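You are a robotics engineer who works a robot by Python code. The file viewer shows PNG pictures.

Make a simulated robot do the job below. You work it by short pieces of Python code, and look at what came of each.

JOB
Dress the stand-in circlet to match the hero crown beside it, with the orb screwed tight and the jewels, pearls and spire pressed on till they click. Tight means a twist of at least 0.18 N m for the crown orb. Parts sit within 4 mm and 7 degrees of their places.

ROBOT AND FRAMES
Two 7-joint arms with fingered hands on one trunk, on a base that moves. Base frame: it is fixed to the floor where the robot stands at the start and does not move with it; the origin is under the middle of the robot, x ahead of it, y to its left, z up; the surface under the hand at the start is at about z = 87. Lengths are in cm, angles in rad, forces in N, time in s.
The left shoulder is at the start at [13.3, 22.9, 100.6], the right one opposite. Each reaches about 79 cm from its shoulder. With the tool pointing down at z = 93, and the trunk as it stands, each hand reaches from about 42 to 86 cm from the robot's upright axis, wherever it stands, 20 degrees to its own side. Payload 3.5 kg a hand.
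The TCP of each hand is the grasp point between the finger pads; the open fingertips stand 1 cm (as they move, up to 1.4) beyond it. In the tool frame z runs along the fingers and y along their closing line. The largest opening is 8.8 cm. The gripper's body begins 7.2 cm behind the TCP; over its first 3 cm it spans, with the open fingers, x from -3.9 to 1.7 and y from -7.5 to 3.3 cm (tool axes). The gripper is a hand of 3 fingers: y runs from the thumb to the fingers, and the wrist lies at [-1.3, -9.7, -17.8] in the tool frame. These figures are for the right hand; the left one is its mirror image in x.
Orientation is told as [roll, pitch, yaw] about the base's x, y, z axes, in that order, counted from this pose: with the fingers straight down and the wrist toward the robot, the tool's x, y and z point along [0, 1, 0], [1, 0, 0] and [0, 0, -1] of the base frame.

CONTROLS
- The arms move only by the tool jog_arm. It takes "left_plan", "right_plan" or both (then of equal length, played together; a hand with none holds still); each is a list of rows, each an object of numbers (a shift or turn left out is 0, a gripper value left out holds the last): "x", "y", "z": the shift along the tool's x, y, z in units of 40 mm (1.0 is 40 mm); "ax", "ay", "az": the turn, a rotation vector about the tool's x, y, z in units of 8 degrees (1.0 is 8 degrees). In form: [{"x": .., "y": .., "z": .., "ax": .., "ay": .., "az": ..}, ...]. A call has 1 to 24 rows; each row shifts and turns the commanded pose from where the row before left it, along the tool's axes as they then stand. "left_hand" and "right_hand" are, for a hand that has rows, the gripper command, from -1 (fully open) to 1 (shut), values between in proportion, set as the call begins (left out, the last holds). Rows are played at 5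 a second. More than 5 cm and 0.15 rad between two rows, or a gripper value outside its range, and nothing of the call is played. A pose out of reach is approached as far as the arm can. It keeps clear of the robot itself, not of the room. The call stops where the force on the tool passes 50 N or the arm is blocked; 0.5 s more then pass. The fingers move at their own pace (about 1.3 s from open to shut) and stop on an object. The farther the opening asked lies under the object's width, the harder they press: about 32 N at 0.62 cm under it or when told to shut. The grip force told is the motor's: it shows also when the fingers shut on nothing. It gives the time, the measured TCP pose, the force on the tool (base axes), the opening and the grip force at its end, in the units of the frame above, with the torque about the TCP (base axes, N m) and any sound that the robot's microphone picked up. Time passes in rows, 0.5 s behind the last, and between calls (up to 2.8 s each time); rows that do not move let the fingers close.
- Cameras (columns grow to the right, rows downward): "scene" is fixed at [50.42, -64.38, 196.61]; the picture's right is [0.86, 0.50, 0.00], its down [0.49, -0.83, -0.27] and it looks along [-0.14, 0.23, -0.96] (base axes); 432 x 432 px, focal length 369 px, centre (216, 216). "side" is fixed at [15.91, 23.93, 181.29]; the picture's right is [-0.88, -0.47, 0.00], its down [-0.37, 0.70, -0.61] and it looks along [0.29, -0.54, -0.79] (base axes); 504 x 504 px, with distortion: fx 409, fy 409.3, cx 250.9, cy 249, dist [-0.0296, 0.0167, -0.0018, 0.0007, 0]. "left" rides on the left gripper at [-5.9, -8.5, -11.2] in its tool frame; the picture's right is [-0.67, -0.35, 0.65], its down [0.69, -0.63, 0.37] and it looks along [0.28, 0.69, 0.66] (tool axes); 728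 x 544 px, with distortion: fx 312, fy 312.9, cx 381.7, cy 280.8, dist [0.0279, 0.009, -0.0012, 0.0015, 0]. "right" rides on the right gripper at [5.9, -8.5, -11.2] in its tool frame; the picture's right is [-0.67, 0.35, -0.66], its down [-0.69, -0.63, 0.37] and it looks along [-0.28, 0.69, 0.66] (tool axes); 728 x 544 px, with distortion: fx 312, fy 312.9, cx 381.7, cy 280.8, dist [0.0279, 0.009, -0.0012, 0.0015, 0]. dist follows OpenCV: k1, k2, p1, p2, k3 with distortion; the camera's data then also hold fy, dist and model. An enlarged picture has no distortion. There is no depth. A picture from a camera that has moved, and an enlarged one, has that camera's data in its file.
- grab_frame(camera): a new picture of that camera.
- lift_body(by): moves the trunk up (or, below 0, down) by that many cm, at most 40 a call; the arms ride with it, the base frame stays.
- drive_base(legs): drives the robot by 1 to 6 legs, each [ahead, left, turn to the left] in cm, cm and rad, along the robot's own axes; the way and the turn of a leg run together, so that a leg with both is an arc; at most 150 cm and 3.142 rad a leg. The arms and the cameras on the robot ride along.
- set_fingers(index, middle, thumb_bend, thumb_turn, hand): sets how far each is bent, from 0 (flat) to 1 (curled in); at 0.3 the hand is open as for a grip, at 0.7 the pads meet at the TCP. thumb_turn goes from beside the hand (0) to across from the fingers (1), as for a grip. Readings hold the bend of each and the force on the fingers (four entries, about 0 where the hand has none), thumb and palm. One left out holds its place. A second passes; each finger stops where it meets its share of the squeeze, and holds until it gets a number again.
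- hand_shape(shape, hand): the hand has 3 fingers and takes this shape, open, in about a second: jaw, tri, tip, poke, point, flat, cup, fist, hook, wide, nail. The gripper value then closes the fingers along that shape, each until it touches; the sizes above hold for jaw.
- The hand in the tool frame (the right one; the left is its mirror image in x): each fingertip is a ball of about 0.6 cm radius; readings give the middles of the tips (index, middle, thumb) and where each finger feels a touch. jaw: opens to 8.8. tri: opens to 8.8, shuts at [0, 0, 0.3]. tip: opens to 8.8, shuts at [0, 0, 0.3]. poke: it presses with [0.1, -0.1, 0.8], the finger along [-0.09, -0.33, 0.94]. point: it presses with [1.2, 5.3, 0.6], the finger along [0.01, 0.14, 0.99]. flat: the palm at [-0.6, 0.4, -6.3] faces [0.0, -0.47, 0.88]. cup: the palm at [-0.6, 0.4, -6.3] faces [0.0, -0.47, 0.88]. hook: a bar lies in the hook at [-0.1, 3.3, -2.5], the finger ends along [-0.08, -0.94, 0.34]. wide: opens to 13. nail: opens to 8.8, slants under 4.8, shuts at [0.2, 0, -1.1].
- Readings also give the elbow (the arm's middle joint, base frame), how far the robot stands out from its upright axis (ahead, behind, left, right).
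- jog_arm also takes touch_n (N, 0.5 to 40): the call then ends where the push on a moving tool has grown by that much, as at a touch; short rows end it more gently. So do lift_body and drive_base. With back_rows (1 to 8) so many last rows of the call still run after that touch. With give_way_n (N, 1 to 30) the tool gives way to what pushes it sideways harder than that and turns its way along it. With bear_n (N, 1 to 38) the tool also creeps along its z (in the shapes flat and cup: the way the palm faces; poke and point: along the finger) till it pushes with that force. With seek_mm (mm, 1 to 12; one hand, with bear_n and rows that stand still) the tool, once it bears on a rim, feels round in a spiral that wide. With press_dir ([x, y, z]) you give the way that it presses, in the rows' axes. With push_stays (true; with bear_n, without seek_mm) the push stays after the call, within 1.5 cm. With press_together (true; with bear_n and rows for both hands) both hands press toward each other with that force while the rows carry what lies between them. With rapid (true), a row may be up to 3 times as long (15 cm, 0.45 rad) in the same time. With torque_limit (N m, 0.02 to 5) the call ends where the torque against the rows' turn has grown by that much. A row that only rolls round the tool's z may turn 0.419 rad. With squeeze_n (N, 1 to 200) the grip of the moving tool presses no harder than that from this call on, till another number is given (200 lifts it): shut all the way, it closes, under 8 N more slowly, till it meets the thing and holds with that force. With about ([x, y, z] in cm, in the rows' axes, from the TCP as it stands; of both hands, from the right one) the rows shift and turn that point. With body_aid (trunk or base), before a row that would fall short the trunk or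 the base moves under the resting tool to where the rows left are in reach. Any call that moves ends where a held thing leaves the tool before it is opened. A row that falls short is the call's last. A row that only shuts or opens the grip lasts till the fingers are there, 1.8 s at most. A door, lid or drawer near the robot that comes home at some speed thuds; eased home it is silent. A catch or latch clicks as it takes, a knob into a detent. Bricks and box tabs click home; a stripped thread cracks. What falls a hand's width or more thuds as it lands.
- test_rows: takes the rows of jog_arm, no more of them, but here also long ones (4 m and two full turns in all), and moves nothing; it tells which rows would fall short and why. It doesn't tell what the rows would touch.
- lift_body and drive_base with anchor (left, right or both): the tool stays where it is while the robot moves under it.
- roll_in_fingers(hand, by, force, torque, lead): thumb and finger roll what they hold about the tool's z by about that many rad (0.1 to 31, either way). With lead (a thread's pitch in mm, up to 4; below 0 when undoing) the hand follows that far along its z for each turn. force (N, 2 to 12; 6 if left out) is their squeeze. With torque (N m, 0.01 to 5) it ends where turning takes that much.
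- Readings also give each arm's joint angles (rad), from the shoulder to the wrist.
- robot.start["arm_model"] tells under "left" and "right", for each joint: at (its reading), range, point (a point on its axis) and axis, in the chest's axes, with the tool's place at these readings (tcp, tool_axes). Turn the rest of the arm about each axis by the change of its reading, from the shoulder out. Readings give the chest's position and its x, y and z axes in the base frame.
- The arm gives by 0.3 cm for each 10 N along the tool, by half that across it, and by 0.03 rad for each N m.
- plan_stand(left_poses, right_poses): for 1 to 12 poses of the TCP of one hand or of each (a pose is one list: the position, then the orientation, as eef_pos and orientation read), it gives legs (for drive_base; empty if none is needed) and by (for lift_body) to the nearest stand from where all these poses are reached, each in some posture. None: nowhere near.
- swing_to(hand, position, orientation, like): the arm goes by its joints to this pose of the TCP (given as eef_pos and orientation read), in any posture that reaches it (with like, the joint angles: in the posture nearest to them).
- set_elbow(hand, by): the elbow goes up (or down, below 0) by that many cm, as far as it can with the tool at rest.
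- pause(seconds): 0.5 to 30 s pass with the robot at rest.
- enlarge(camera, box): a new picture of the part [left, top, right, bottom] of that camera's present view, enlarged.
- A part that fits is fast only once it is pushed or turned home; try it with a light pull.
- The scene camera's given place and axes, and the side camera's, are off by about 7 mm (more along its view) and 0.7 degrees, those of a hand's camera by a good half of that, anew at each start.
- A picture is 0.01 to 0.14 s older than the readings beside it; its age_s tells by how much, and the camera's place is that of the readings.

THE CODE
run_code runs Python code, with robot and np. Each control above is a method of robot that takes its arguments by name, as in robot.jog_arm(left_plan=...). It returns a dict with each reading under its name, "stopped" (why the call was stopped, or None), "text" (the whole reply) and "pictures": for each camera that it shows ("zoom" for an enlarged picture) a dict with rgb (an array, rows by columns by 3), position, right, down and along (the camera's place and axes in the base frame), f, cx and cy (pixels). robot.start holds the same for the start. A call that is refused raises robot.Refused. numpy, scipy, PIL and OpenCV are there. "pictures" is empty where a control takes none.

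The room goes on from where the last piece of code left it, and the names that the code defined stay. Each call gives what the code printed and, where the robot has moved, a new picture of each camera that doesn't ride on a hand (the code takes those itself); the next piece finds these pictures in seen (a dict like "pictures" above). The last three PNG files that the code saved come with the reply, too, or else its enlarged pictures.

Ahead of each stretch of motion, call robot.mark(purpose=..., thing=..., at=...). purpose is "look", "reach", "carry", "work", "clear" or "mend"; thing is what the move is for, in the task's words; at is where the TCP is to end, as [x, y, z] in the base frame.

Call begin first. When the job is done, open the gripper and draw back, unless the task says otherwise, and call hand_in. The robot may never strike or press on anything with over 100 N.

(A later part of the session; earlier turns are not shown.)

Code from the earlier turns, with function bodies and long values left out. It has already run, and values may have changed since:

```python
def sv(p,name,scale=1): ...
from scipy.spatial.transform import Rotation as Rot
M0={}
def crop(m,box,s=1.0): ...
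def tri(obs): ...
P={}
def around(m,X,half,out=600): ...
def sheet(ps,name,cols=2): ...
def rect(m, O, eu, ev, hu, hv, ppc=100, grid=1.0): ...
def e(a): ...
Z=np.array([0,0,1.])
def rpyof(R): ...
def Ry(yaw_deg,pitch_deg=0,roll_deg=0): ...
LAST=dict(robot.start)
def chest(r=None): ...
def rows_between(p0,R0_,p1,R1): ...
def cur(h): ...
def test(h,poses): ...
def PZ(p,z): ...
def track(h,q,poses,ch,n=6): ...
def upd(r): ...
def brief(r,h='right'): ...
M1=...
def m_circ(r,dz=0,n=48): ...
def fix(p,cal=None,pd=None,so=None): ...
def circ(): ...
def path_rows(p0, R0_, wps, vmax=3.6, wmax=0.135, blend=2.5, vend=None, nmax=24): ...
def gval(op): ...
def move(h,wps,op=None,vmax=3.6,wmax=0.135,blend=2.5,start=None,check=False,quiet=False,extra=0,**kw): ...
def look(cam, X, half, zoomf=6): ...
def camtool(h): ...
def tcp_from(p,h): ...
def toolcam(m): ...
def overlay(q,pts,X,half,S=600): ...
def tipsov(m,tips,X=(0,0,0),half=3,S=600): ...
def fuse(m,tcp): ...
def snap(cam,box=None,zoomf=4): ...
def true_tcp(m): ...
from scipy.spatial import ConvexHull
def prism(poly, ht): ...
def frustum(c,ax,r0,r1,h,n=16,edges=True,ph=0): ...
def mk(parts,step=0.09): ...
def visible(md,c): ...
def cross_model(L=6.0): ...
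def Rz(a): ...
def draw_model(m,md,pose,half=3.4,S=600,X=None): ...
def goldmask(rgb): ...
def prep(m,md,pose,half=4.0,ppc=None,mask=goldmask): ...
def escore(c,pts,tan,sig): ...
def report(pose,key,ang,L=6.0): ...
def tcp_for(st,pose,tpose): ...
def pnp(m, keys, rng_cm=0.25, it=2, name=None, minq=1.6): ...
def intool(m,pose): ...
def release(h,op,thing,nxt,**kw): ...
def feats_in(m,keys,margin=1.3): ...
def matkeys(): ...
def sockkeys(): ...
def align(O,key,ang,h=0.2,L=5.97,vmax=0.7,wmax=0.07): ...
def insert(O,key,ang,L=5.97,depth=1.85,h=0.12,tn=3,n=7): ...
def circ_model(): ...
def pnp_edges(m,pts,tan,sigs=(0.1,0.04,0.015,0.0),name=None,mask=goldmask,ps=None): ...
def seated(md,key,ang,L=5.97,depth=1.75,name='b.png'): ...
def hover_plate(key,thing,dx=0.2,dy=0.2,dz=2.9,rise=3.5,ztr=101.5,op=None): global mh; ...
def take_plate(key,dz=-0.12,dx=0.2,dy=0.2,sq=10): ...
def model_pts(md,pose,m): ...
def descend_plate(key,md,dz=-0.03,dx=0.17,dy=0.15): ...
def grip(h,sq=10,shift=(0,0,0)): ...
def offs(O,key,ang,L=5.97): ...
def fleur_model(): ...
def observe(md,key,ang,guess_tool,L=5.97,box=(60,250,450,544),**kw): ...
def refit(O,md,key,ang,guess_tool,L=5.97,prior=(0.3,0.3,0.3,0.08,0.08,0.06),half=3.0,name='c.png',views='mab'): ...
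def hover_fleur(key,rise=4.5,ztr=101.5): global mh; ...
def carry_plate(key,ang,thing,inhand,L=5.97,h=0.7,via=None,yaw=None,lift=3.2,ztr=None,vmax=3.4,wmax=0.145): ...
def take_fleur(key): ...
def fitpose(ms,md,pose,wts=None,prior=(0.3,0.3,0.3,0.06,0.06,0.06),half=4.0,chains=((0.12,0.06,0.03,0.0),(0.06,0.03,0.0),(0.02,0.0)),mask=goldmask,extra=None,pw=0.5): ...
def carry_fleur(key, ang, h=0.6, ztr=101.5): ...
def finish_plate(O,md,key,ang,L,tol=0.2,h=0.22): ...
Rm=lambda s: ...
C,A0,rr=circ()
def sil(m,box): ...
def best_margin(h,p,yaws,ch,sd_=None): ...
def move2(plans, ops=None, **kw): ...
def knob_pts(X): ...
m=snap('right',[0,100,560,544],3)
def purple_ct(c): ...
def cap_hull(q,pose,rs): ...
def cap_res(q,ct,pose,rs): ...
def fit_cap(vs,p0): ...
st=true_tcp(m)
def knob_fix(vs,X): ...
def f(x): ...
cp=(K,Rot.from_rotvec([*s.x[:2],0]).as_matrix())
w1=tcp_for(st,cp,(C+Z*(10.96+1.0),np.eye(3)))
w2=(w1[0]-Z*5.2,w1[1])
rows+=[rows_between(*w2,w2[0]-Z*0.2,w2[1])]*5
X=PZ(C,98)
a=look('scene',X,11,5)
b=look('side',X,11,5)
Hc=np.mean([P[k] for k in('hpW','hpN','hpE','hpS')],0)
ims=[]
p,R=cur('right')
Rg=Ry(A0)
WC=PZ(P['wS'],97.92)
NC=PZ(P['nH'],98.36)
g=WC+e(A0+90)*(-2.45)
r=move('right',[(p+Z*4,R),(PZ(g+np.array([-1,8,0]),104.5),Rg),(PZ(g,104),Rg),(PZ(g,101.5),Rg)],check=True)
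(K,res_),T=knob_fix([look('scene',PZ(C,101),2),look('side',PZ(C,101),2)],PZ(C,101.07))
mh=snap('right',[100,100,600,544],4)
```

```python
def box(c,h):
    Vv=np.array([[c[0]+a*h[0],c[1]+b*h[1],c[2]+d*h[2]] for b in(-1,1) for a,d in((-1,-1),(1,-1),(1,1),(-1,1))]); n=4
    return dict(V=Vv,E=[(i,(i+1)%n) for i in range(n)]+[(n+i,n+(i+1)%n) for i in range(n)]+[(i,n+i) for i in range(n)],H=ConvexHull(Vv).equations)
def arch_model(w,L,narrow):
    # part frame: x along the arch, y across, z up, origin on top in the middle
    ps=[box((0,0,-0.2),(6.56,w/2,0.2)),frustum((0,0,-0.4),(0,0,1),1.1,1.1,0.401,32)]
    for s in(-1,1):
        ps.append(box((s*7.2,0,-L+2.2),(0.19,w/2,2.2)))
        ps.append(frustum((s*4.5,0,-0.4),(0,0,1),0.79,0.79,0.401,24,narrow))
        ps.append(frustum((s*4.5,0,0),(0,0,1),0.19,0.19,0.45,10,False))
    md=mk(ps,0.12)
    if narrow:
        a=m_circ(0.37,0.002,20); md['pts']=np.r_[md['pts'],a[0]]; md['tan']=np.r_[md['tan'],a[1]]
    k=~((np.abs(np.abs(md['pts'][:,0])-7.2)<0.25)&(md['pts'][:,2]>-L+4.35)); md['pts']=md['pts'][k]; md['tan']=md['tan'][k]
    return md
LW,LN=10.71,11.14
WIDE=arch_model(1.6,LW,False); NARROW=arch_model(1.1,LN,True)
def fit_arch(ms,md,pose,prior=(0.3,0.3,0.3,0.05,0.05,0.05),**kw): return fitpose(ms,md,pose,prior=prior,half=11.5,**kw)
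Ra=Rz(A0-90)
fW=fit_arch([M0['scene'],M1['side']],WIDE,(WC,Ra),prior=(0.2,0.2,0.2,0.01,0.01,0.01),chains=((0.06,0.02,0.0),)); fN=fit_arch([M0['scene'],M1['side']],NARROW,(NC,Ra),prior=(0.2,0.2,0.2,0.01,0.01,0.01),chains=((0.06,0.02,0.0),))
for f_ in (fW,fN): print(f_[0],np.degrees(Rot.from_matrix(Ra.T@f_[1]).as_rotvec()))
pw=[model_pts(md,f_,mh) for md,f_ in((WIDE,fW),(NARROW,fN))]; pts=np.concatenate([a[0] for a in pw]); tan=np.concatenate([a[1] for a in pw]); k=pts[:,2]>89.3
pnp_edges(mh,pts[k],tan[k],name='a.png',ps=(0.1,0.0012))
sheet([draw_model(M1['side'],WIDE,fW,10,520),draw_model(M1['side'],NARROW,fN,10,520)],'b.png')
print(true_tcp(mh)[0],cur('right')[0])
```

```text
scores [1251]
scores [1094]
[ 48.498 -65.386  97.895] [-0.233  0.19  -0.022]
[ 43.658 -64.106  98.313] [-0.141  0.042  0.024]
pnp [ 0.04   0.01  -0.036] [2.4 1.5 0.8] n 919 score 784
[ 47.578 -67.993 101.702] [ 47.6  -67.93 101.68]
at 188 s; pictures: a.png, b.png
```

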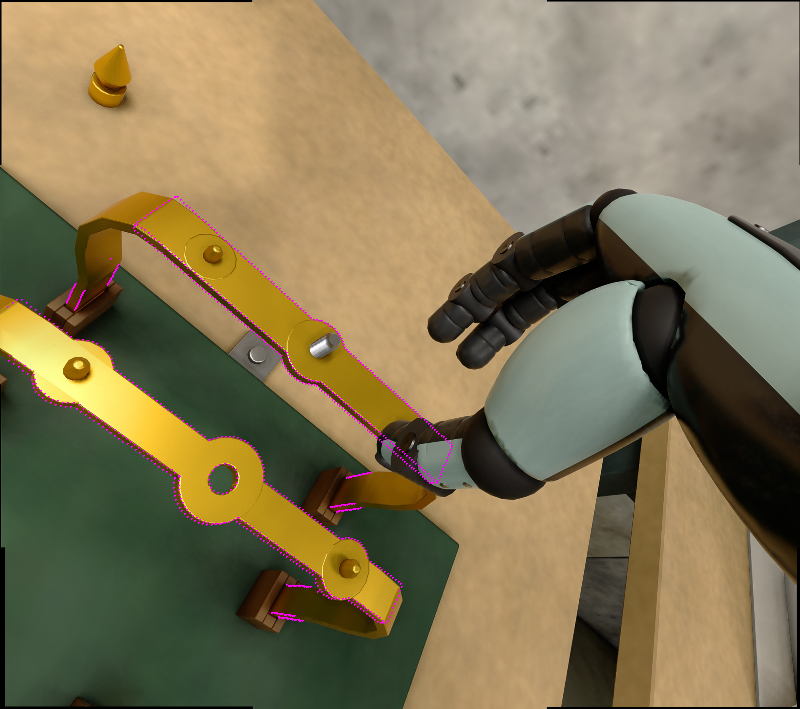

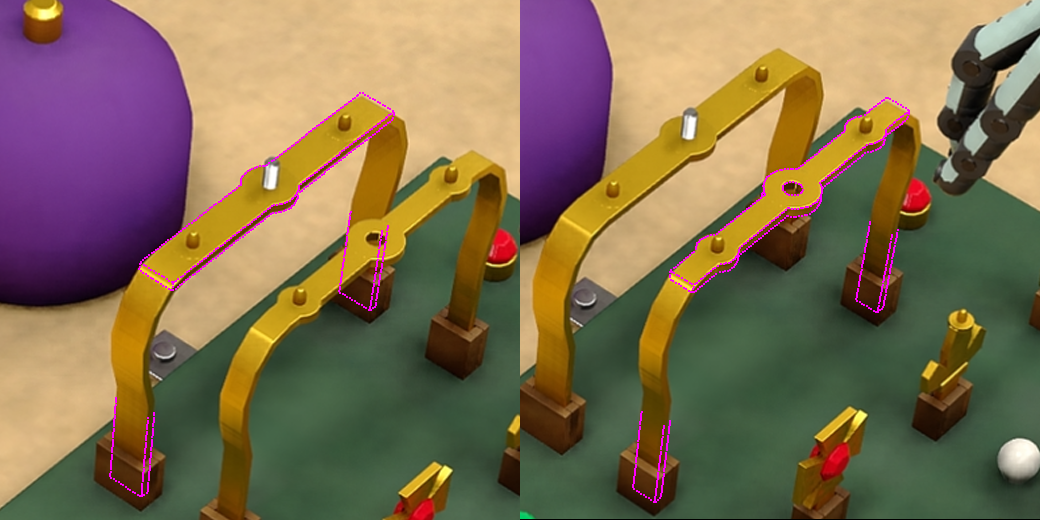

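```python
def arch_fix(m,pairs,zmin=89.3):
    pw=[model_pts(md,f_,m) for md,f_ in pairs]; pts=np.concatenate([a[0] for a in pw]); tan=np.concatenate([a[1] for a in pw]); k=pts[:,2]>zmin
    pnp_edges(m,pts[k],tan[k],name='a.png',ps=(0.1,0.0015)); return true_tcp(m)
st=true_tcp(mh); Rg=Ry(A0); g=fW[0]-Rg[:,0]*1.8+Rg[:,1]*0.05+Z*0.1
r=move('right',[(g+Z*1.8,Rg),(g,Rg)],vmax=1.3,blend=1.0,start=st,touch_n=4)
mh=snap('right',[100,150,520,544],4); st=arch_fix(mh,((WIDE,fW),(NARROW,fN)))
print('arch top middle in tool',st[1].T@(fW[0]-st[0]),np.degrees(rpyof(st[1])))
```

```text
t 190.4 stopped: None | pos [48.2, -67.12, 97.85] rpy [ -0.17  -0.11 -14.84] F [-0.3, -0.6, 0.3] T [0.02, 0.04, 0.0] open 3.17 grip 0.1
    right joints allow a turn about the tool's z of : [2.269, -1.745]
   rows 5 err [ 0.111  0.02  -0.145] deg [-0.2  -0.07 -0.09] q [0.318, 1.162, -0.429, 1.628, 1.075, -1.119, 1.018] tips [[0.52, 2.07, 0.33], [-0.99, 2.23, 0.34], [0.01, -2.35, 0.15]]
pnp [ 0.007  0.096 -0.002] [1.4 1.1 2.2] n 960 score 673
arch top middle in tool [ 1.587 -0.129  0.002] [ -0.193  -0.219 -14.737]
at 190 s; pictures: scene, side, a.png
```

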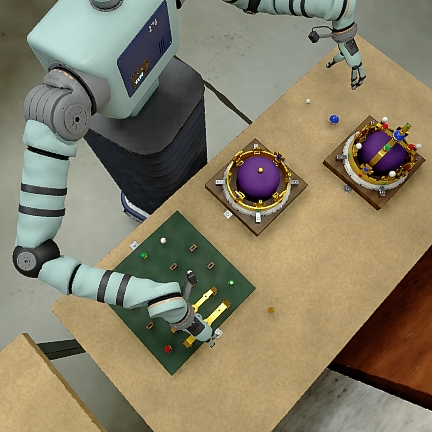

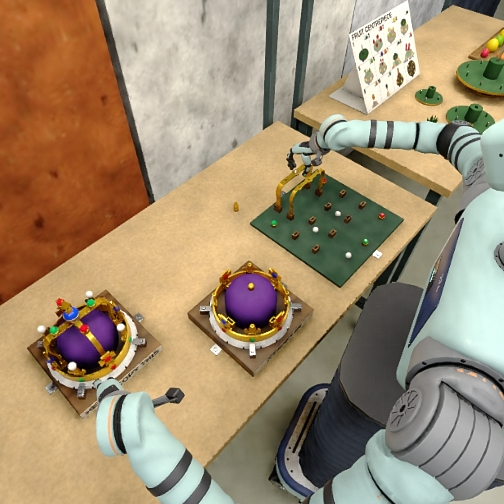

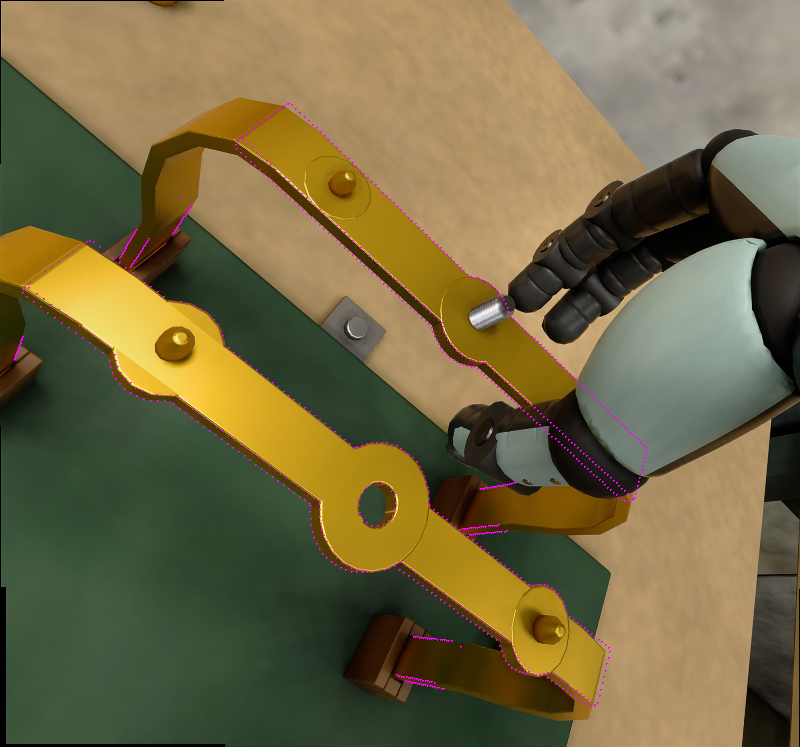

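```python
r=grip('right',12,(-0.25,0,0))
assert r['right_gripper_force']>5 and len(r['right_touch'])>=2
p,R=cur('right'); tg=PZ(C-Rg[:,0]*1.85+Rg[:,1]*0.1,109.3)
robot.mark(purpose='carry',thing='wide arch',at=[float(tg[0]),float(tg[1]),102.6])
r=move('right',[(p+Z*1.3,R),(p+Z*3.0,R)],vmax=1.1,touch_n=8); print(r['right_finger forces'])
m=snap('right',[60,150,520,544],4); st=arch_fix(m,((NARROW,fN),))
X=fW[0]-Z*2; a=look('scene',X,10,4); b=look('side',X,10,4)
f=fit_arch([m,a,b],WIDE,(fW[0]+Z*3,fW[1])); print(f[0],intool(m,f))
sheet([draw_model(v,WIDE,f,9.5,560) for v in (m,b)],'a.png')
```

```text
grip: F [0.04, 0.3, -0.12] [-0.7, -0.1, 0.2] open 0.81 grip 12.3 ff [6.2, 0.0, 0.1, 0.0, 5.8, 0.0] touch [[0.52, 0.77, -0.79], None, [0.1, -0.67, -0.93]] tips [[0.54, 0.54, 0.16], [-0.86, 0.41, 0.1], [0.09, -0.62, -0.01]] None
t 194.2 stopped: None | pos [48.23, -67.36, 100.98] rpy [ -0.17  -0.11 -14.84] F [0.3, 0.9, -1.4] T [0.02, 0.01, 0.01] open 0.53 grip 11.8
    right_touch : [[0.45, 0.86, -1.32], None, [0.08, -0.69, -1.5]]
    right joints allow a turn about the tool's z of : [1.571, -1.92]
   rows 4 err [ 0.07 -0.16  0.19] deg [0. 0. 0.] q [0.335, 1.223, -0.405, 1.672, 1.155, -1.171, 1.031] tips [[0.43, 0.3, 0.23], [-0.93, 0.32, 0.08], [-0.09, -0.4, 0.02]]
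[3.0, 0.1, 0.0, 0.0, 0.9, 0.0]
pnp [-0.09   0.061  0.059] [-0.7 -0.7 -0.1] n 515 score 455
scores [449, 410, 263]
[ 48.315 -65.594  99.779] (array([ 1.671, -0.323,  1.317]), array([  8.117,  -0.675, -12.443]))
at 194 s; pictures: scene, side, a.png
```

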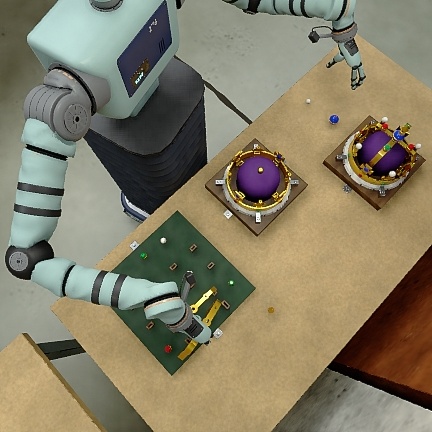

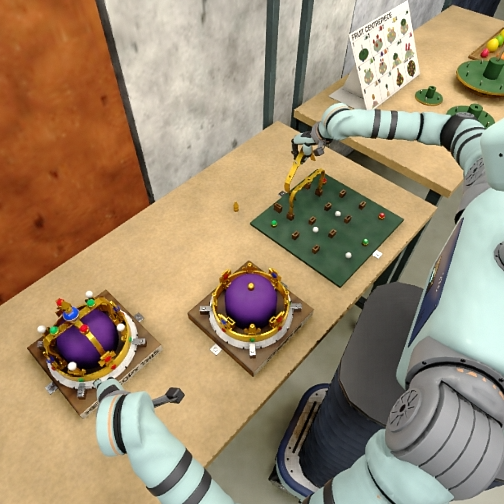

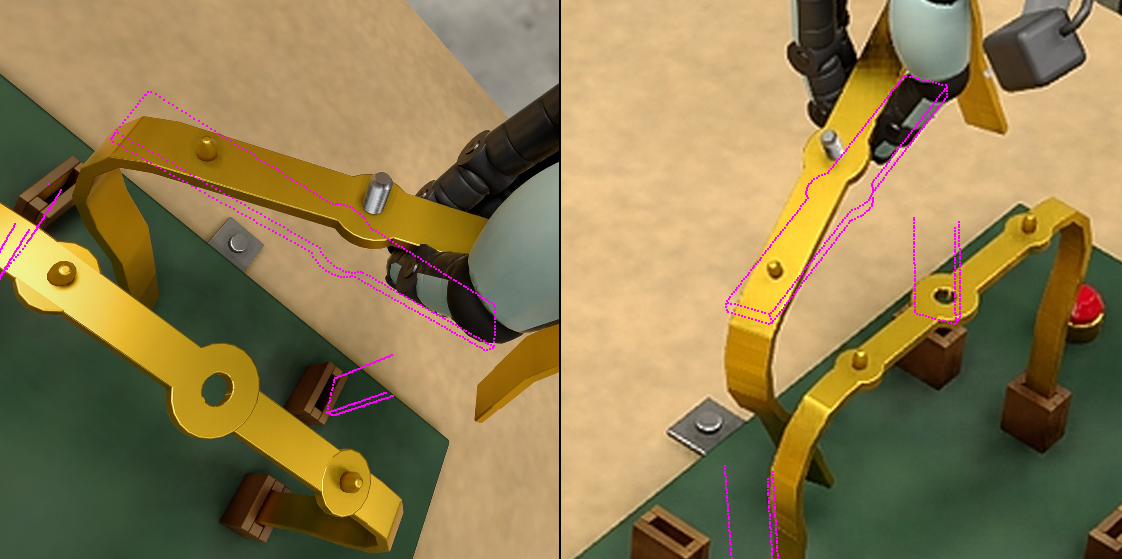

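```python
print({k:LAST[k] for k in LAST if k.startswith('right') and k not in('right_shape',)})
m=snap('right',[60,150,640,544],4); st=arch_fix(m,((NARROW,fN),))
X=PZ(fW[0],96)+np.array([0,-2,0]); a=look('scene',X,13,5); b=look('side',X,13,5)
ca=around(a,X,12,640); cb=around(b,X,12,640)
sheet([ca,cb],'b.png'); cm=crop(m,[0,0,m['rgb'].shape[1],m['rgb'].shape[0]],0.5); sv(cm,'a.png')
```

```text
{'right_eef_pos': [48.23, -67.36, 100.98], 'right_orientation': [-0.003, -0.002, -0.259], 'right_ft_force': [0.3, 0.9, -1.4], 'right_wrist_torque': [0.02, 0.01, 0.01], 'right_opening': 0.53, 'right_gripper_force': 11.8, 'right_bend': [0.71, 0.72, 0.67, 1.0], 'right_finger forces': [3.0, 0.1, 0.0, 0.0, 0.9, 0.0], 'right_fingertips': [[0.43, 0.3, 0.23], [-0.93, 0.32, 0.08], [-0.09, -0.4, 0.02]], 'right_joint angles': [0.335, 1.223, -0.405, 1.672, 1.155, -1.171, 1.031], 'right_elbow': [10.44, -72.32, 121.26], "right joints allow a turn about the tool's z of": [1.571, -1.92], 'right_mean force': [0.04, 0.3, -0.12], 'right_touch': [[0.45, 0.86, -1.32], None, [0.08, -0.69, -1.5]]}
pnp [-0.09   0.074  0.07 ] [-1.2 -0.6 -0.2] n 515 score 452
at 194 s; pictures: b.png, a.png
```

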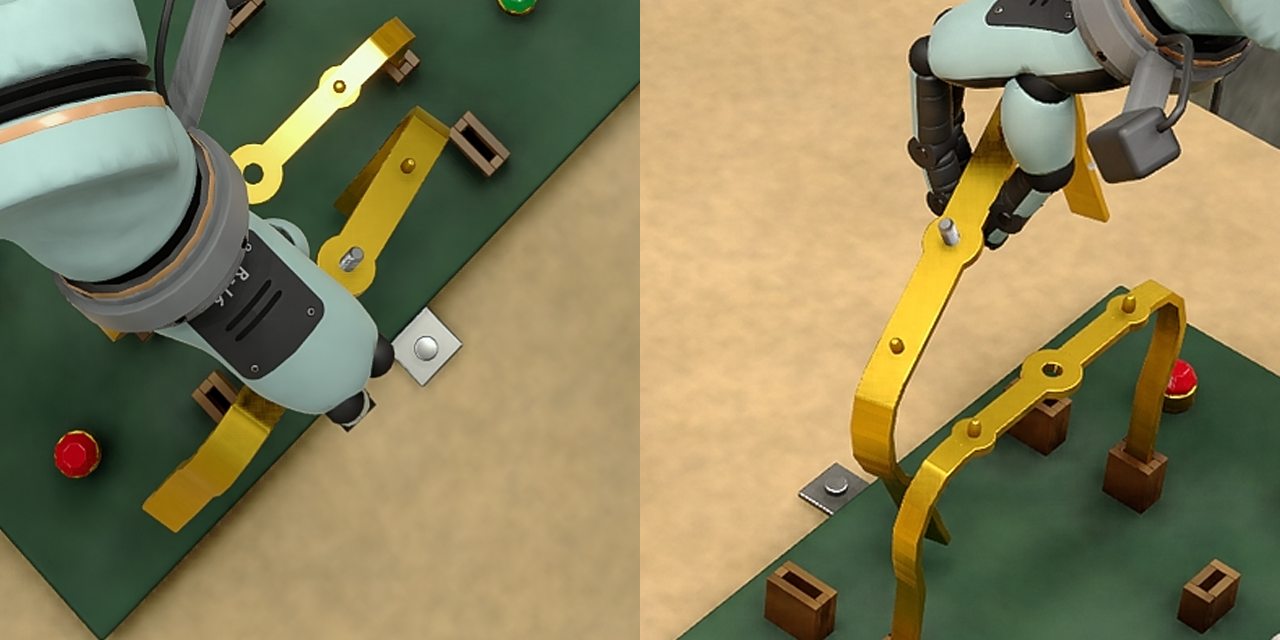

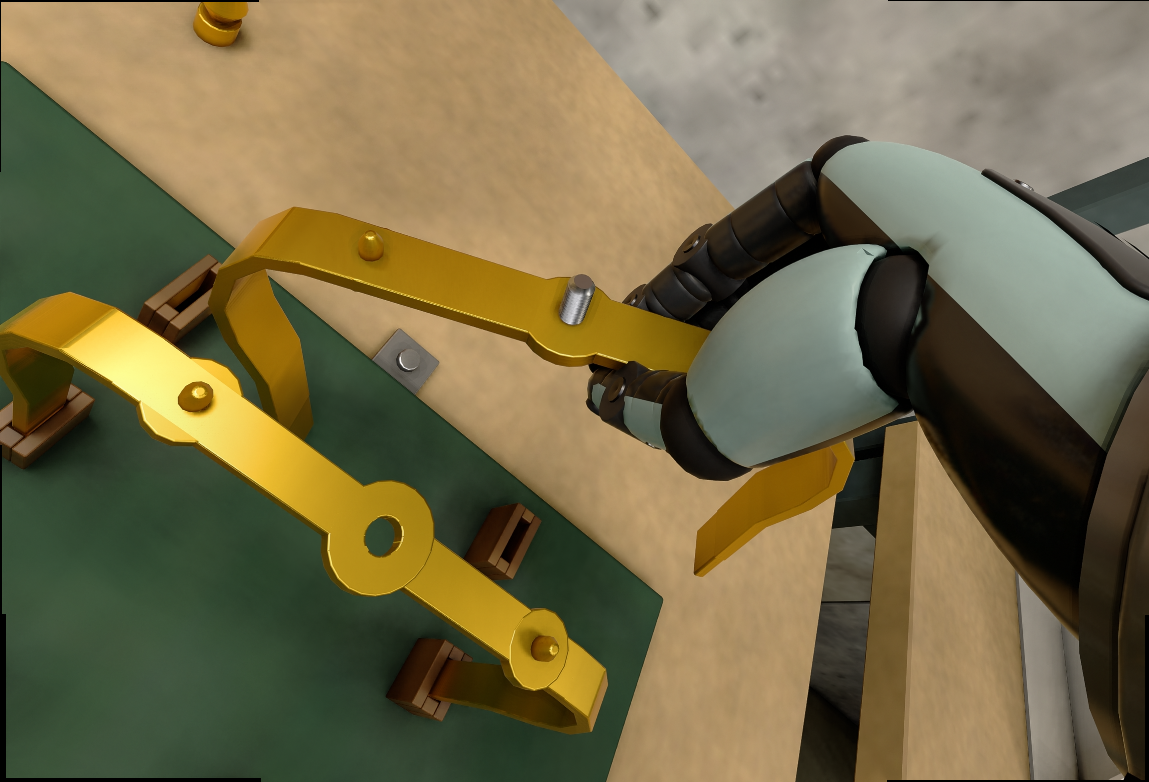

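```python
qa,qb,qm=fix(ca),fix(cb),fix(cm)
stud=tri([(qa,(356,255)),(qb,(307,224)),(qm,(582,283))]); pin=tri([(qa,(409,163)),(qb,(256,341)),(qm,(371,237))]); t1=tri([(qa,(143,507)),(qb,(468,219)),(qm,(697,574))])
print(stud,pin,t1)
# part frame x points to -y of the base: NE end is -x
Xm=np.array([[0,0,1.17],[-4.5,0,0.56],[7.1,-0.8,-LW]]); Xw=np.array([stud[0],pin[0],t1[0]])
Rk=Rot.align_vectors(Xw-Xw.mean(0),Xm-Xm.mean(0))[0].as_matrix(); pk=Xw.mean(0)-Rk@Xm.mean(0); print(np.linalg.norm(Xm@Rk.T+pk-Xw,axis=1))
fA=fit_arch([m,a,b],WIDE,(pk,Rk),prior=(0.3,0.3,0.3,0.06,0.06,0.06))
def arch_info(f,st,L):
    p,R=f; print('top',p,'rot(x along,y across,z)',np.degrees(Rot.from_matrix(Ra.T@R).as_rotvec()),'tips',p+R@np.array([-7.2,0,-L]),p+R@np.array([7.2,0,-L]))
    print('in tool',st[1].T@(p-st[0]),'TCP in part',R.T@(st[0]-p))
arch_info(fA,st,LW)
sheet([draw_model(v,WIDE,fA,10,560) for v in (m,b)],'a.png')
```

```text
(array([ 48.542, -64.618, 102.731]), array([0.022, 0.053, 0.045])) (array([ 48.532, -60.857, 100.207]), array([0.04 , 0.025, 0.048])) (array([ 46.205, -76.413,  95.178]), array([0.024, 0.009, 0.017]))
[0.119 0.103 0.221]
scores [1101, 1101, 1100]
top [ 48.412 -65.08  101.749] rot(x along,y across,z) [ -3.289 -26.924  11.667] tips [ 47.238 -63.321  89.019] [ 46.938 -76.222  95.408]
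in tool [ 2.178 -0.346 -0.644] TCP in part [ 1.694  0.01  -1.551]
at 194 s; pictures: a.png
```

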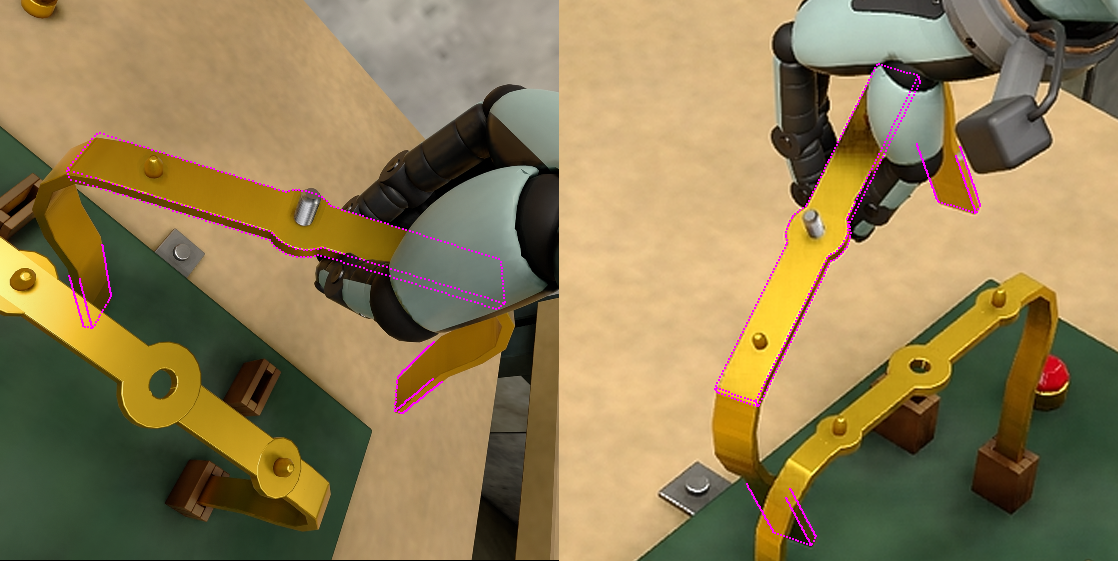

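```python
p,R=fA
for t in (LAST['right_touch'][0],LAST['right_touch'][2]): print('touch in part',R.T@(st[0]+st[1]@np.array(t)-p))
ZM=P['pA'][2]-0.86
Q=np.array([2.1,0,-0.3]); Qw=p+R@Q; T0=p+R@np.array([-7.2,0,-LW])
u=R[:,0]*[1,1,0]; u/=np.linalg.norm(u); ax=np.cross(Z,u)
pitch=np.arcsin(R[2,0]); T1=PZ(T0,ZM+0.08); T1[0]-=0.3
wps=[]
for s_ in np.linspace(0,1,6):
    q_=T1+Rot.from_rotvec(ax*pitch*s_).as_matrix()@(Qw-T0); wps.append((st[0]+q_-Qw,st[1]))
wps[-1]=(wps[-1][0]-Z*0.1,st[1])
print([w[0] for w in wps],'other tip',T1+u*14.4)
robot.mark(purpose='mend',thing='wide arch',at=[float(v) for v in wps[-1][0]])
r=move('right',wps,vmax=0.6,blend=0.4,start=st,check=True,extra=2); print(r['right_finger forces'])
m=snap('right',[60,150,640,544],4); st2=arch_fix(m,((NARROW,fN),))
Rg_=np.stack([u,ax,Z],1); guess=(T1+u*7.2+Z*(LW-0.08),Rg_)
X=guess[0]-Z*4; a=look('scene',X,11,5); b=look('side',X,11,5)
fB=fit_arch([m,a,b],WIDE,guess,prior=(0.5,0.5,0.3,0.08,0.08,0.1),chains=((0.3,0.15,0.06,0.02,0.0),(0.12,0.06,0.02,0.0))); arch_info(fB,st2,LW)
sheet([draw_model(v,WIDE,fB,10,560) for v in (m,b)],'a.png')
```

```text
touch in part [ 2.06   0.792 -0.158]
touch in part [ 2.136 -0.81  -0.185]
[array([ 47.895, -67.278,  99.057]), array([ 47.866, -68.492,  98.657]), array([ 47.839, -69.663,  98.147]), array([ 47.813, -70.783,  97.531]), array([ 47.789, -71.842,  96.815]), array([ 47.766, -72.831,  95.905])] other tip [ 46.603 -77.717  86.957]
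t 196.0 stopped: stopped in row 7 (right hand): the held thing left the tool; the commanded pose is now the measured one | pos [47.86, -67.68, 98.9] rpy [ -0.17  -0.11 -14.84] F [0.2, 0.9, 0.0] T [0.02, 0.02, 0.0] open 0.0 grip 7.2
    right joints allow a turn about the tool's z of : [2.269, -1.92]
    stopped in row 7 (right hand) : the held thing left the tool; the commanded pose is now the measured one
   rows 19 err [0.094 5.151 2.995] deg [ 0.19  0.18 -0.08] q [0.307, 1.197, -0.414, 1.646, 1.11, -1.121, 1.012] tips [[0.48, 0.27, 0.37], [-0.88, 0.33, 0.26], [-0.09, -0.6, 0.23]]
[0.0, 0.1, 0.0, 0.0, 0.0, 0.0]
pnp [-0.089  0.135  0.097] [ 0.4 -0.3  1.7] n 494 score 409
scores [156, 130]
top [ 47.137 -73.721  95.027] rot(x along,y across,z) [ 2.264 20.902 11.071] tips [ 48.474 -63.286  87.553] [ 47.829 -76.756  82.503]
in tool [-6.129  0.849  4.008] TCP in part [-7.194  0.542  1.515]
at 197 s; pictures: scene, side, a.png
```

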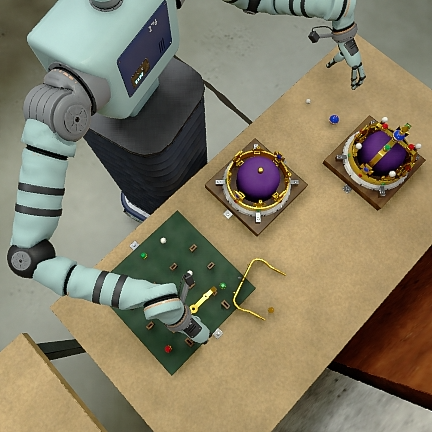

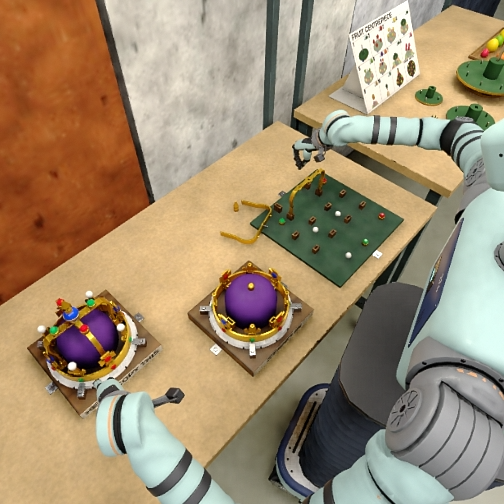

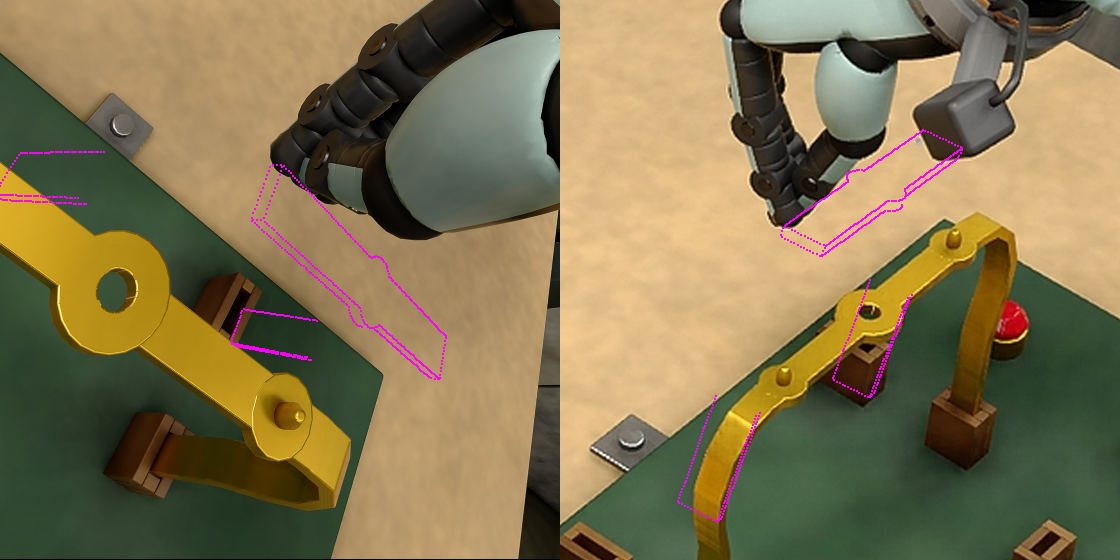

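```python
print(LAST['text'][:300]); print([l for l in LAST['text'].split('\n') if 'sound' in l or 'heard' in l])
X=np.array([56,-46,87.]); a=look('scene',X,16,6); b=look('side',X,16,6)
ca=around(a,X,15,1000); cb=around(b,X,15,1000); sv(ca,'a.png'); sv(cb,'b.png')
```

```text
t: 196.0
left_eef_pos: [47.11, 14.39, 104.67]
left_orientation: [0.0, 0.002, -0.26]
left_ft_force: [0.4, -0.4, 0.2]
left_wrist_torque: [0.01, 0.02, -0.05]
left_opening: 8.75
left_gripper_force: 0.1
left_shape: jaw
left_bend: [0.3, 0.3, 0.3, 0.97]
left_finger forces: [0.0, 0.1, 0.0, 0.0, 0.0, 0.1]
le
[]
at 197 s; pictures: a.png, b.png
```

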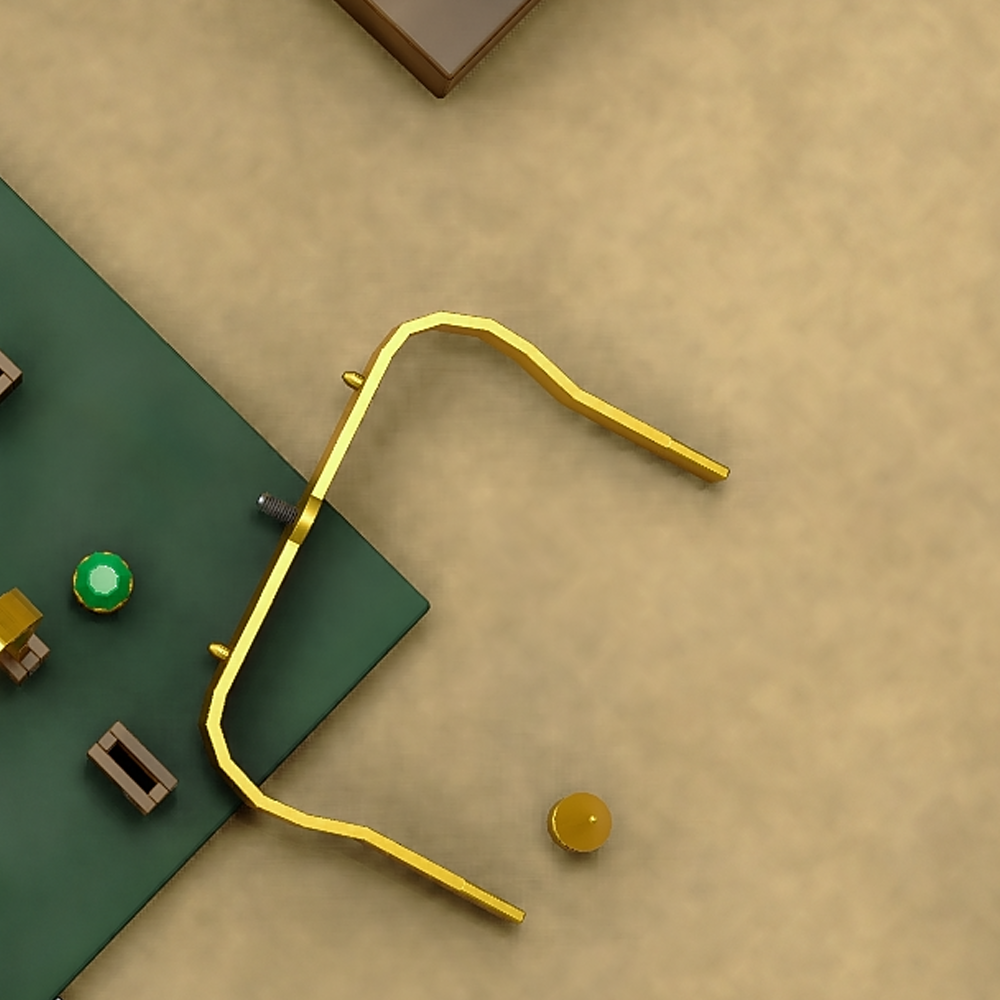

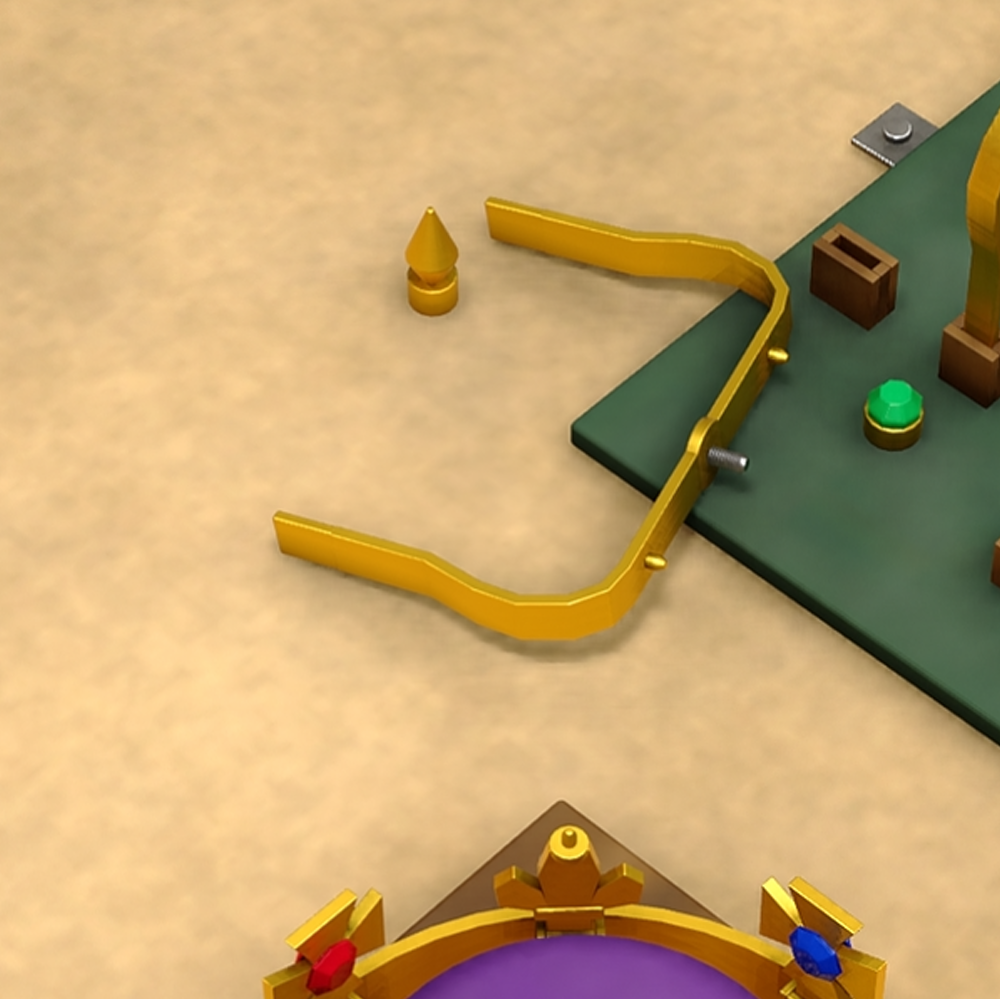

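```python
qa,qb=fix(ca),fix(cb)
pts3={'stud':((260,501),(746,463)),'pinN':((344,377),(665,562)),'pinS':((210,648),(788,356)),'tipN':((728,473),(275,514)),'tipS':((524,916),(487,199))}
W3={k:tri([(qa,u_),(qb,v_)]) for k,(u_,v_) in pts3.items()}
for k,v in W3.items(): print(k,v)
# part x toward the S end; part z = away from the legs; part y = z cross x
zc=(W3['pinN'][0]+W3['pinS'][0]-W3['tipN'][0]-W3['tipS'][0]); xc=W3['pinS'][0]-W3['pinN'][0]; sy=np.sign(np.cross(zc,xc)[2])
Xm=np.array([[0,0,1.17],[-4.5,0,0.56],[4.5,0,0.56],[-7.2,0.8*sy,-LW],[7.2,0.8*sy,-LW]]); Xw=np.array([v[0] for v in W3.values()])
Rk=Rot.align_vectors(Xw-Xw.mean(0),Xm-Xm.mean(0))[0].as_matrix(); pk=Xw.mean(0)-Rk@Xm.mean(0); print(sy,np.linalg.norm(Xm@Rk.T+pk-Xw,axis=1))
fL=fit_arch([a,b],WIDE,(pk,Rk),prior=(0.2,0.2,0.2,0.03,0.03,0.03),chains=((0.06,0.02,0.0),)); print(fL[0],fL[1].T)
p,R=fL
rect(a,p+R@np.array([0,0.8*sy,-5]),R[:,0],R[:,2],9,6.6,65,1.0).save('a.png')
P['G2b']=tri([(qa,(103,580)),(qb,(896,389))])[0]; print(P['G2b'],P['G2'], tri([(qa,(593,819)),(qb,(430,208))]),P['spire'])
st=true_tcp(m); X=st[0]+Z*7+st[1][:,1]*-3
hs=look('side',X,14,5); hc=look('scene',X,14,5)
sheet([rect(hs,st[0]+st[1][:,0]*1.0-st[1][:,1]*4+Z*8,-st[1][:,1],Z,11,11,28,2),rect(hc,st[0]-st[1][:,1]*4+Z*10,st[1][:,1],st[1][:,0],11,11,28,2)],'b.png')
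```

```text
stud (array([ 49.764, -49.836,  88.234]), array([0.009, 0.009]))
pinN (array([ 50.13 , -45.338,  88.17 ]), array([0., 0.]))
pinS (array([ 50.599, -54.309,  88.218]), array([0.013, 0.013]))
tipN (array([ 61.43 , -41.934,  87.517]), array([0.006, 0.006]))
tipS (array([ 62.199, -56.277,  87.625]), array([0.011, 0.011]))
1.0 [0.075 0.066 0.105 0.146 0.095]
scores [1104]
[ 50.89  -49.721  88.068] [[ 0.055 -0.998  0.003]
 [ 0.123  0.01   0.992]
 [-0.991 -0.054  0.123]]
[ 46.934 -54.233  88.73 ] [ 48.666 -52.231  88.517] (array([ 62.391, -53.096,  89.968]), array([0.002, 0.002])) [ 62.398 -53.117  89.94 ]
at 197 s; pictures: a.png, b.png
```

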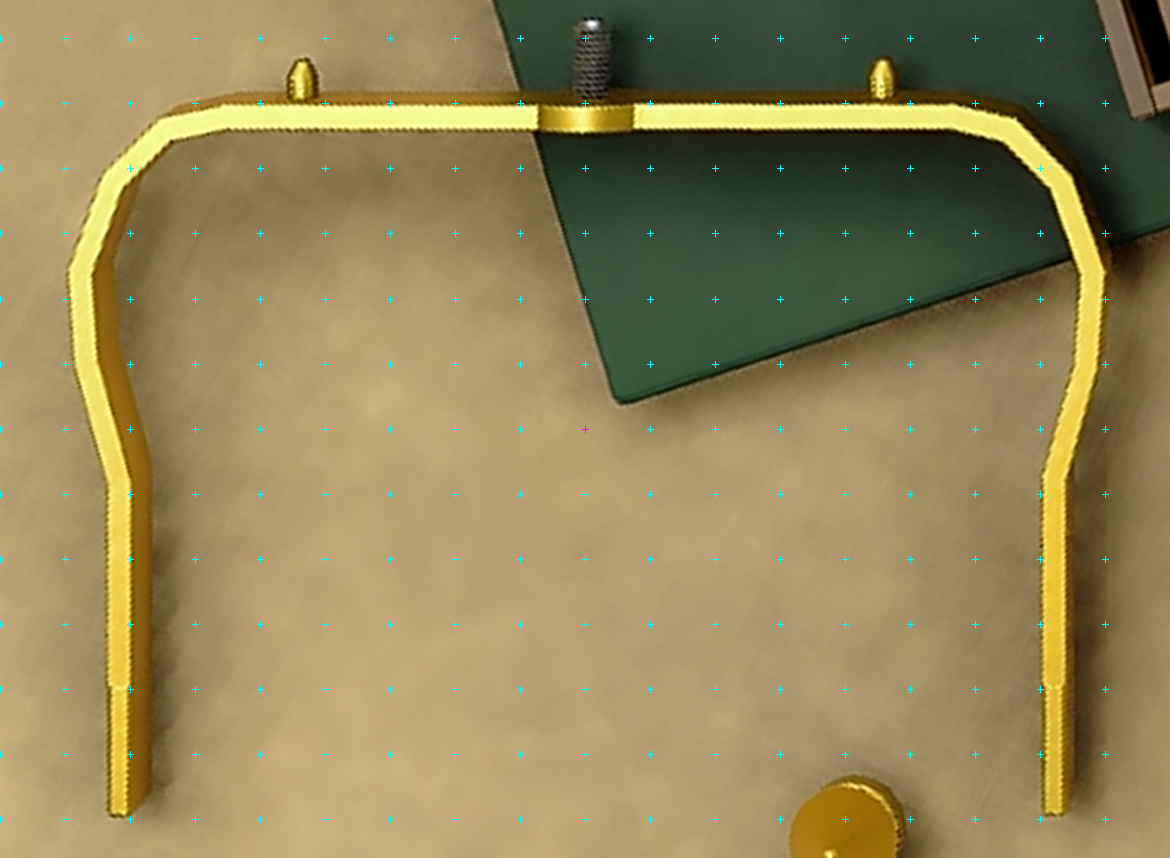

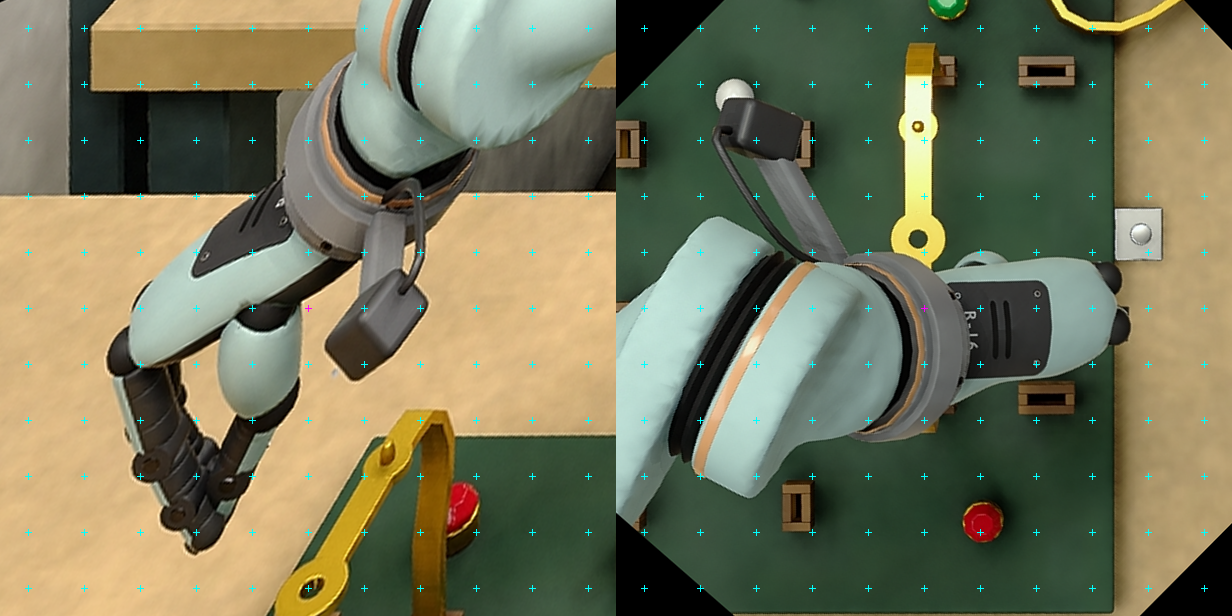

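```python
def arch_model(w,L,narrow):
    O_=[(5.6,0),(6.6,-0.2),(7.5,-1.15),(7.98,-2.55),(7.9,-4.1),(7.39,-5.8),(7.38,-L)]; I_=[(5.6,-0.4),(6.4,-0.58),(7.15,-1.38),(7.6,-2.6),(7.5,-4.0),(7.01,-5.75),(7.02,-L)]
    def pr(poly,E):
        s=prism(poly,w/2); s['E']=E; return s
    ps=[pr([(-5.6,0),(5.6,0),(5.6,-0.4),(-5.6,-0.4)],[(0,1),(2,3),(4,5),(6,7)]),frustum((0,0,-0.4),(0,0,1),1.1,1.1,0.401,32)]
    for s in(-1,1):
        for i in range(6):
            poly=[(s*a,b) for a,b in (O_[i],O_[i+1],I_[i+1],I_[i])]
            ps.append(pr(poly,[(0,1),(2,3),(4,5),(6,7)]+([(1,2),(5,6),(1,5),(2,6)] if i==5 else [])))
        if narrow: ps.append(frustum((s*4.5,0,-0.4),(0,0,1),0.79,0.79,0.401,24,True))
        ps.append(frustum((s*4.5,0,0),(0,0,1),0.22,0.22,0.45,10,False))
    md=mk(ps,0.15)
    if narrow:
        a=m_circ(0.37,0.002,20); md['pts']=np.r_[md['pts'],a[0]]; md['tan']=np.r_[md['tan'],a[1]]
    return md
LW,LN=10.95,11.37
WIDE=arch_model(1.6,LW,False); NARROW=arch_model(1.1,LN,True)
fL=fit_arch([a,b],WIDE,fL,prior=(0.2,0.2,0.2,0.03,0.03,0.03),chains=((0.06,0.02,0.0),)); print(fL[0],fL[1].T)
sheet([draw_model(v,WIDE,fL,10,500) for v in (a,b)],'a.png')
RPT=np.array([[-1,0,0],[0,0,-1],[0,-1,0.]]).T   # tool axes in the part frame (columns)
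def tool_for_part(pose,gx=2.9,apex=0.55):
    p,R=pose; Rt=R@RPT; return p+R@np.array([gx,0,-0.2])-Rt@np.array([-0.2,-0.15,apex]),Rt
G1=tool_for_part(fL); print(G1[0],np.degrees(rpyof(G1[1])))
UPW=Rz(A0+90)
G2=tool_for_part((PZ(C,102.5),UPW)); print(G2)
ch=chest(); q=np.array(LAST['right_joint angles'])
q=track('right',q,[(G1[0]+Z*10,G1[1]),G1,(G1[0]+Z*18,G1[1])],ch)[-1][0]; print(q)
w=Rot.from_matrix(G2[1]@G1[1].T).as_rotvec(); print(w,np.degrees(np.linalg.norm(w)))
th=np.linalg.norm(w)
for ww in (w,w/th*(th-2*np.pi)):
    ps=[(G1[0]+Z*18+(G2[0]+Z*12-G1[0]-Z*18)*s,Rot.from_rotvec(ww*s).as_matrix()@G1[1]) for s in np.linspace(0,1,9)[1:]]+[(G2[0]+Z*6,G2[1]),G2]
    o=track('right',q,ps,ch,4); print(np.degrees(np.linalg.norm(ww)))
    for qq,ep,er in o: print('  ',qq,round(ep,2),round(er,3))
    print(test('right',[(PZ(cur('right')[0],104),cur('right')[1]),(G1[0]+Z*12,G1[1]),G1,(G1[0]+Z*18,G1[1])]+ps)['text'])
```

```text
scores [1469]
[ 50.888 -49.722  88.057] [[ 0.055 -0.999  0.004]
 [ 0.122  0.01   0.993]
 [-0.991 -0.054  0.122]]
[ 51.449 -52.394  88.57 ] [-0.21   7.012  3.101]
(array([ 40.483, -19.162, 102.15 ]), array([[-0.255,  0.   ,  0.967],
       [-0.967,  0.   , -0.255],
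       [ 0.   , -1.   ,  0.   ]]))
[ 0.713  1.038 -0.567  1.698  1.418 -1.551  1.015]
[-1.928  0.2    2.165] 166.4976624982072
166.4976624982072
   [ 0.833  0.983 -0.7    1.798  1.413 -1.745  0.953] 0.0 0.0
   [ 0.954  0.898 -0.841  1.871  1.433 -1.945  0.892] 0.0 0.0
   [ 1.069  0.793 -0.984  1.919  1.477 -2.137  0.832] 0.0 0.0
   [ 1.176  0.675 -1.123  1.943  1.544 -2.311  0.764] 0.0 0.0
   [ 1.273  0.552 -1.25   1.95   1.623 -2.456  0.676] 0.0 0.0
   [ 1.357  0.431 -1.353  1.947  1.698 -2.57   0.552] 0.0 0.0
   [ 1.418  0.319 -1.42   1.941  1.755 -2.66   0.376] 0.0 0.0
   [ 1.444  0.222 -1.442  1.935  1.786 -2.744  0.144] 0.0 0.0
   [ 1.229  0.176 -1.468  1.855  1.481 -2.679 -0.007] 0.0 0.0
   [ 1.153  0.142 -1.579  1.737  1.208 -2.435 -0.148] 0.0 0.0
every row is in reach
right fingertips at the last pose, as now bent (base frame): [[40.6, -19.6, 102.2], [41.0, -18.3, 101.9], [40.6, -18.9, 102.0]]
193.5023375017928
   [ 0.633  1.036 -0.51   1.839  1.382 -1.516  1.477] 0.0 0.0
   [ 0.542  0.995 -0.461  1.999  1.265 -1.506  1.977] 0.0 0.0
   [ 0.459  0.88  -0.439  2.153  1.088 -1.587  2.505] 0.0 0.0
   [ 0.383  0.64  -0.441  2.268  0.876 -1.79   2.982] 0.0 0.0
   [ 0.186  0.019 -0.35   2.301  0.417 -1.912  2.979] 0.0 0.0
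   [-0.046 -0.381 -0.45   2.26  -0.106 -1.597  2.979] 0.93 0.045
   [-0.365 -0.381 -0.542  2.316 -0.173 -1.148  2.979] 6.26 0.311
   [-1.125 -0.381 -1.036  2.493 -0.298 -0.745  2.979] 13.78 0.466
   [-1.125 -0.381 -0.932  2.426 -0.241 -0.652  2.979] 13.81 0.434
   [-1.125 -0.381 -0.846  2.331 -0.204 -0.562  2.979] 14.48 0.402
right hand would fall short: row 10, 11, 12, 13, 14 (row 10: the arm would meet the robot's body; short by 2.8 cm and 0.262 rad; another posture of the arm reaches the last pose; with body_aid the robot looks for a place from which the rows are in reach)
right fingertips at the last pose, as now bent (base frame): [[40.6, -19.6, 102.2], [41.0, -18.3, 101.9], [40.6, -18.9, 102.0]]
at 197 s; pictures: scene, side, a.png
```

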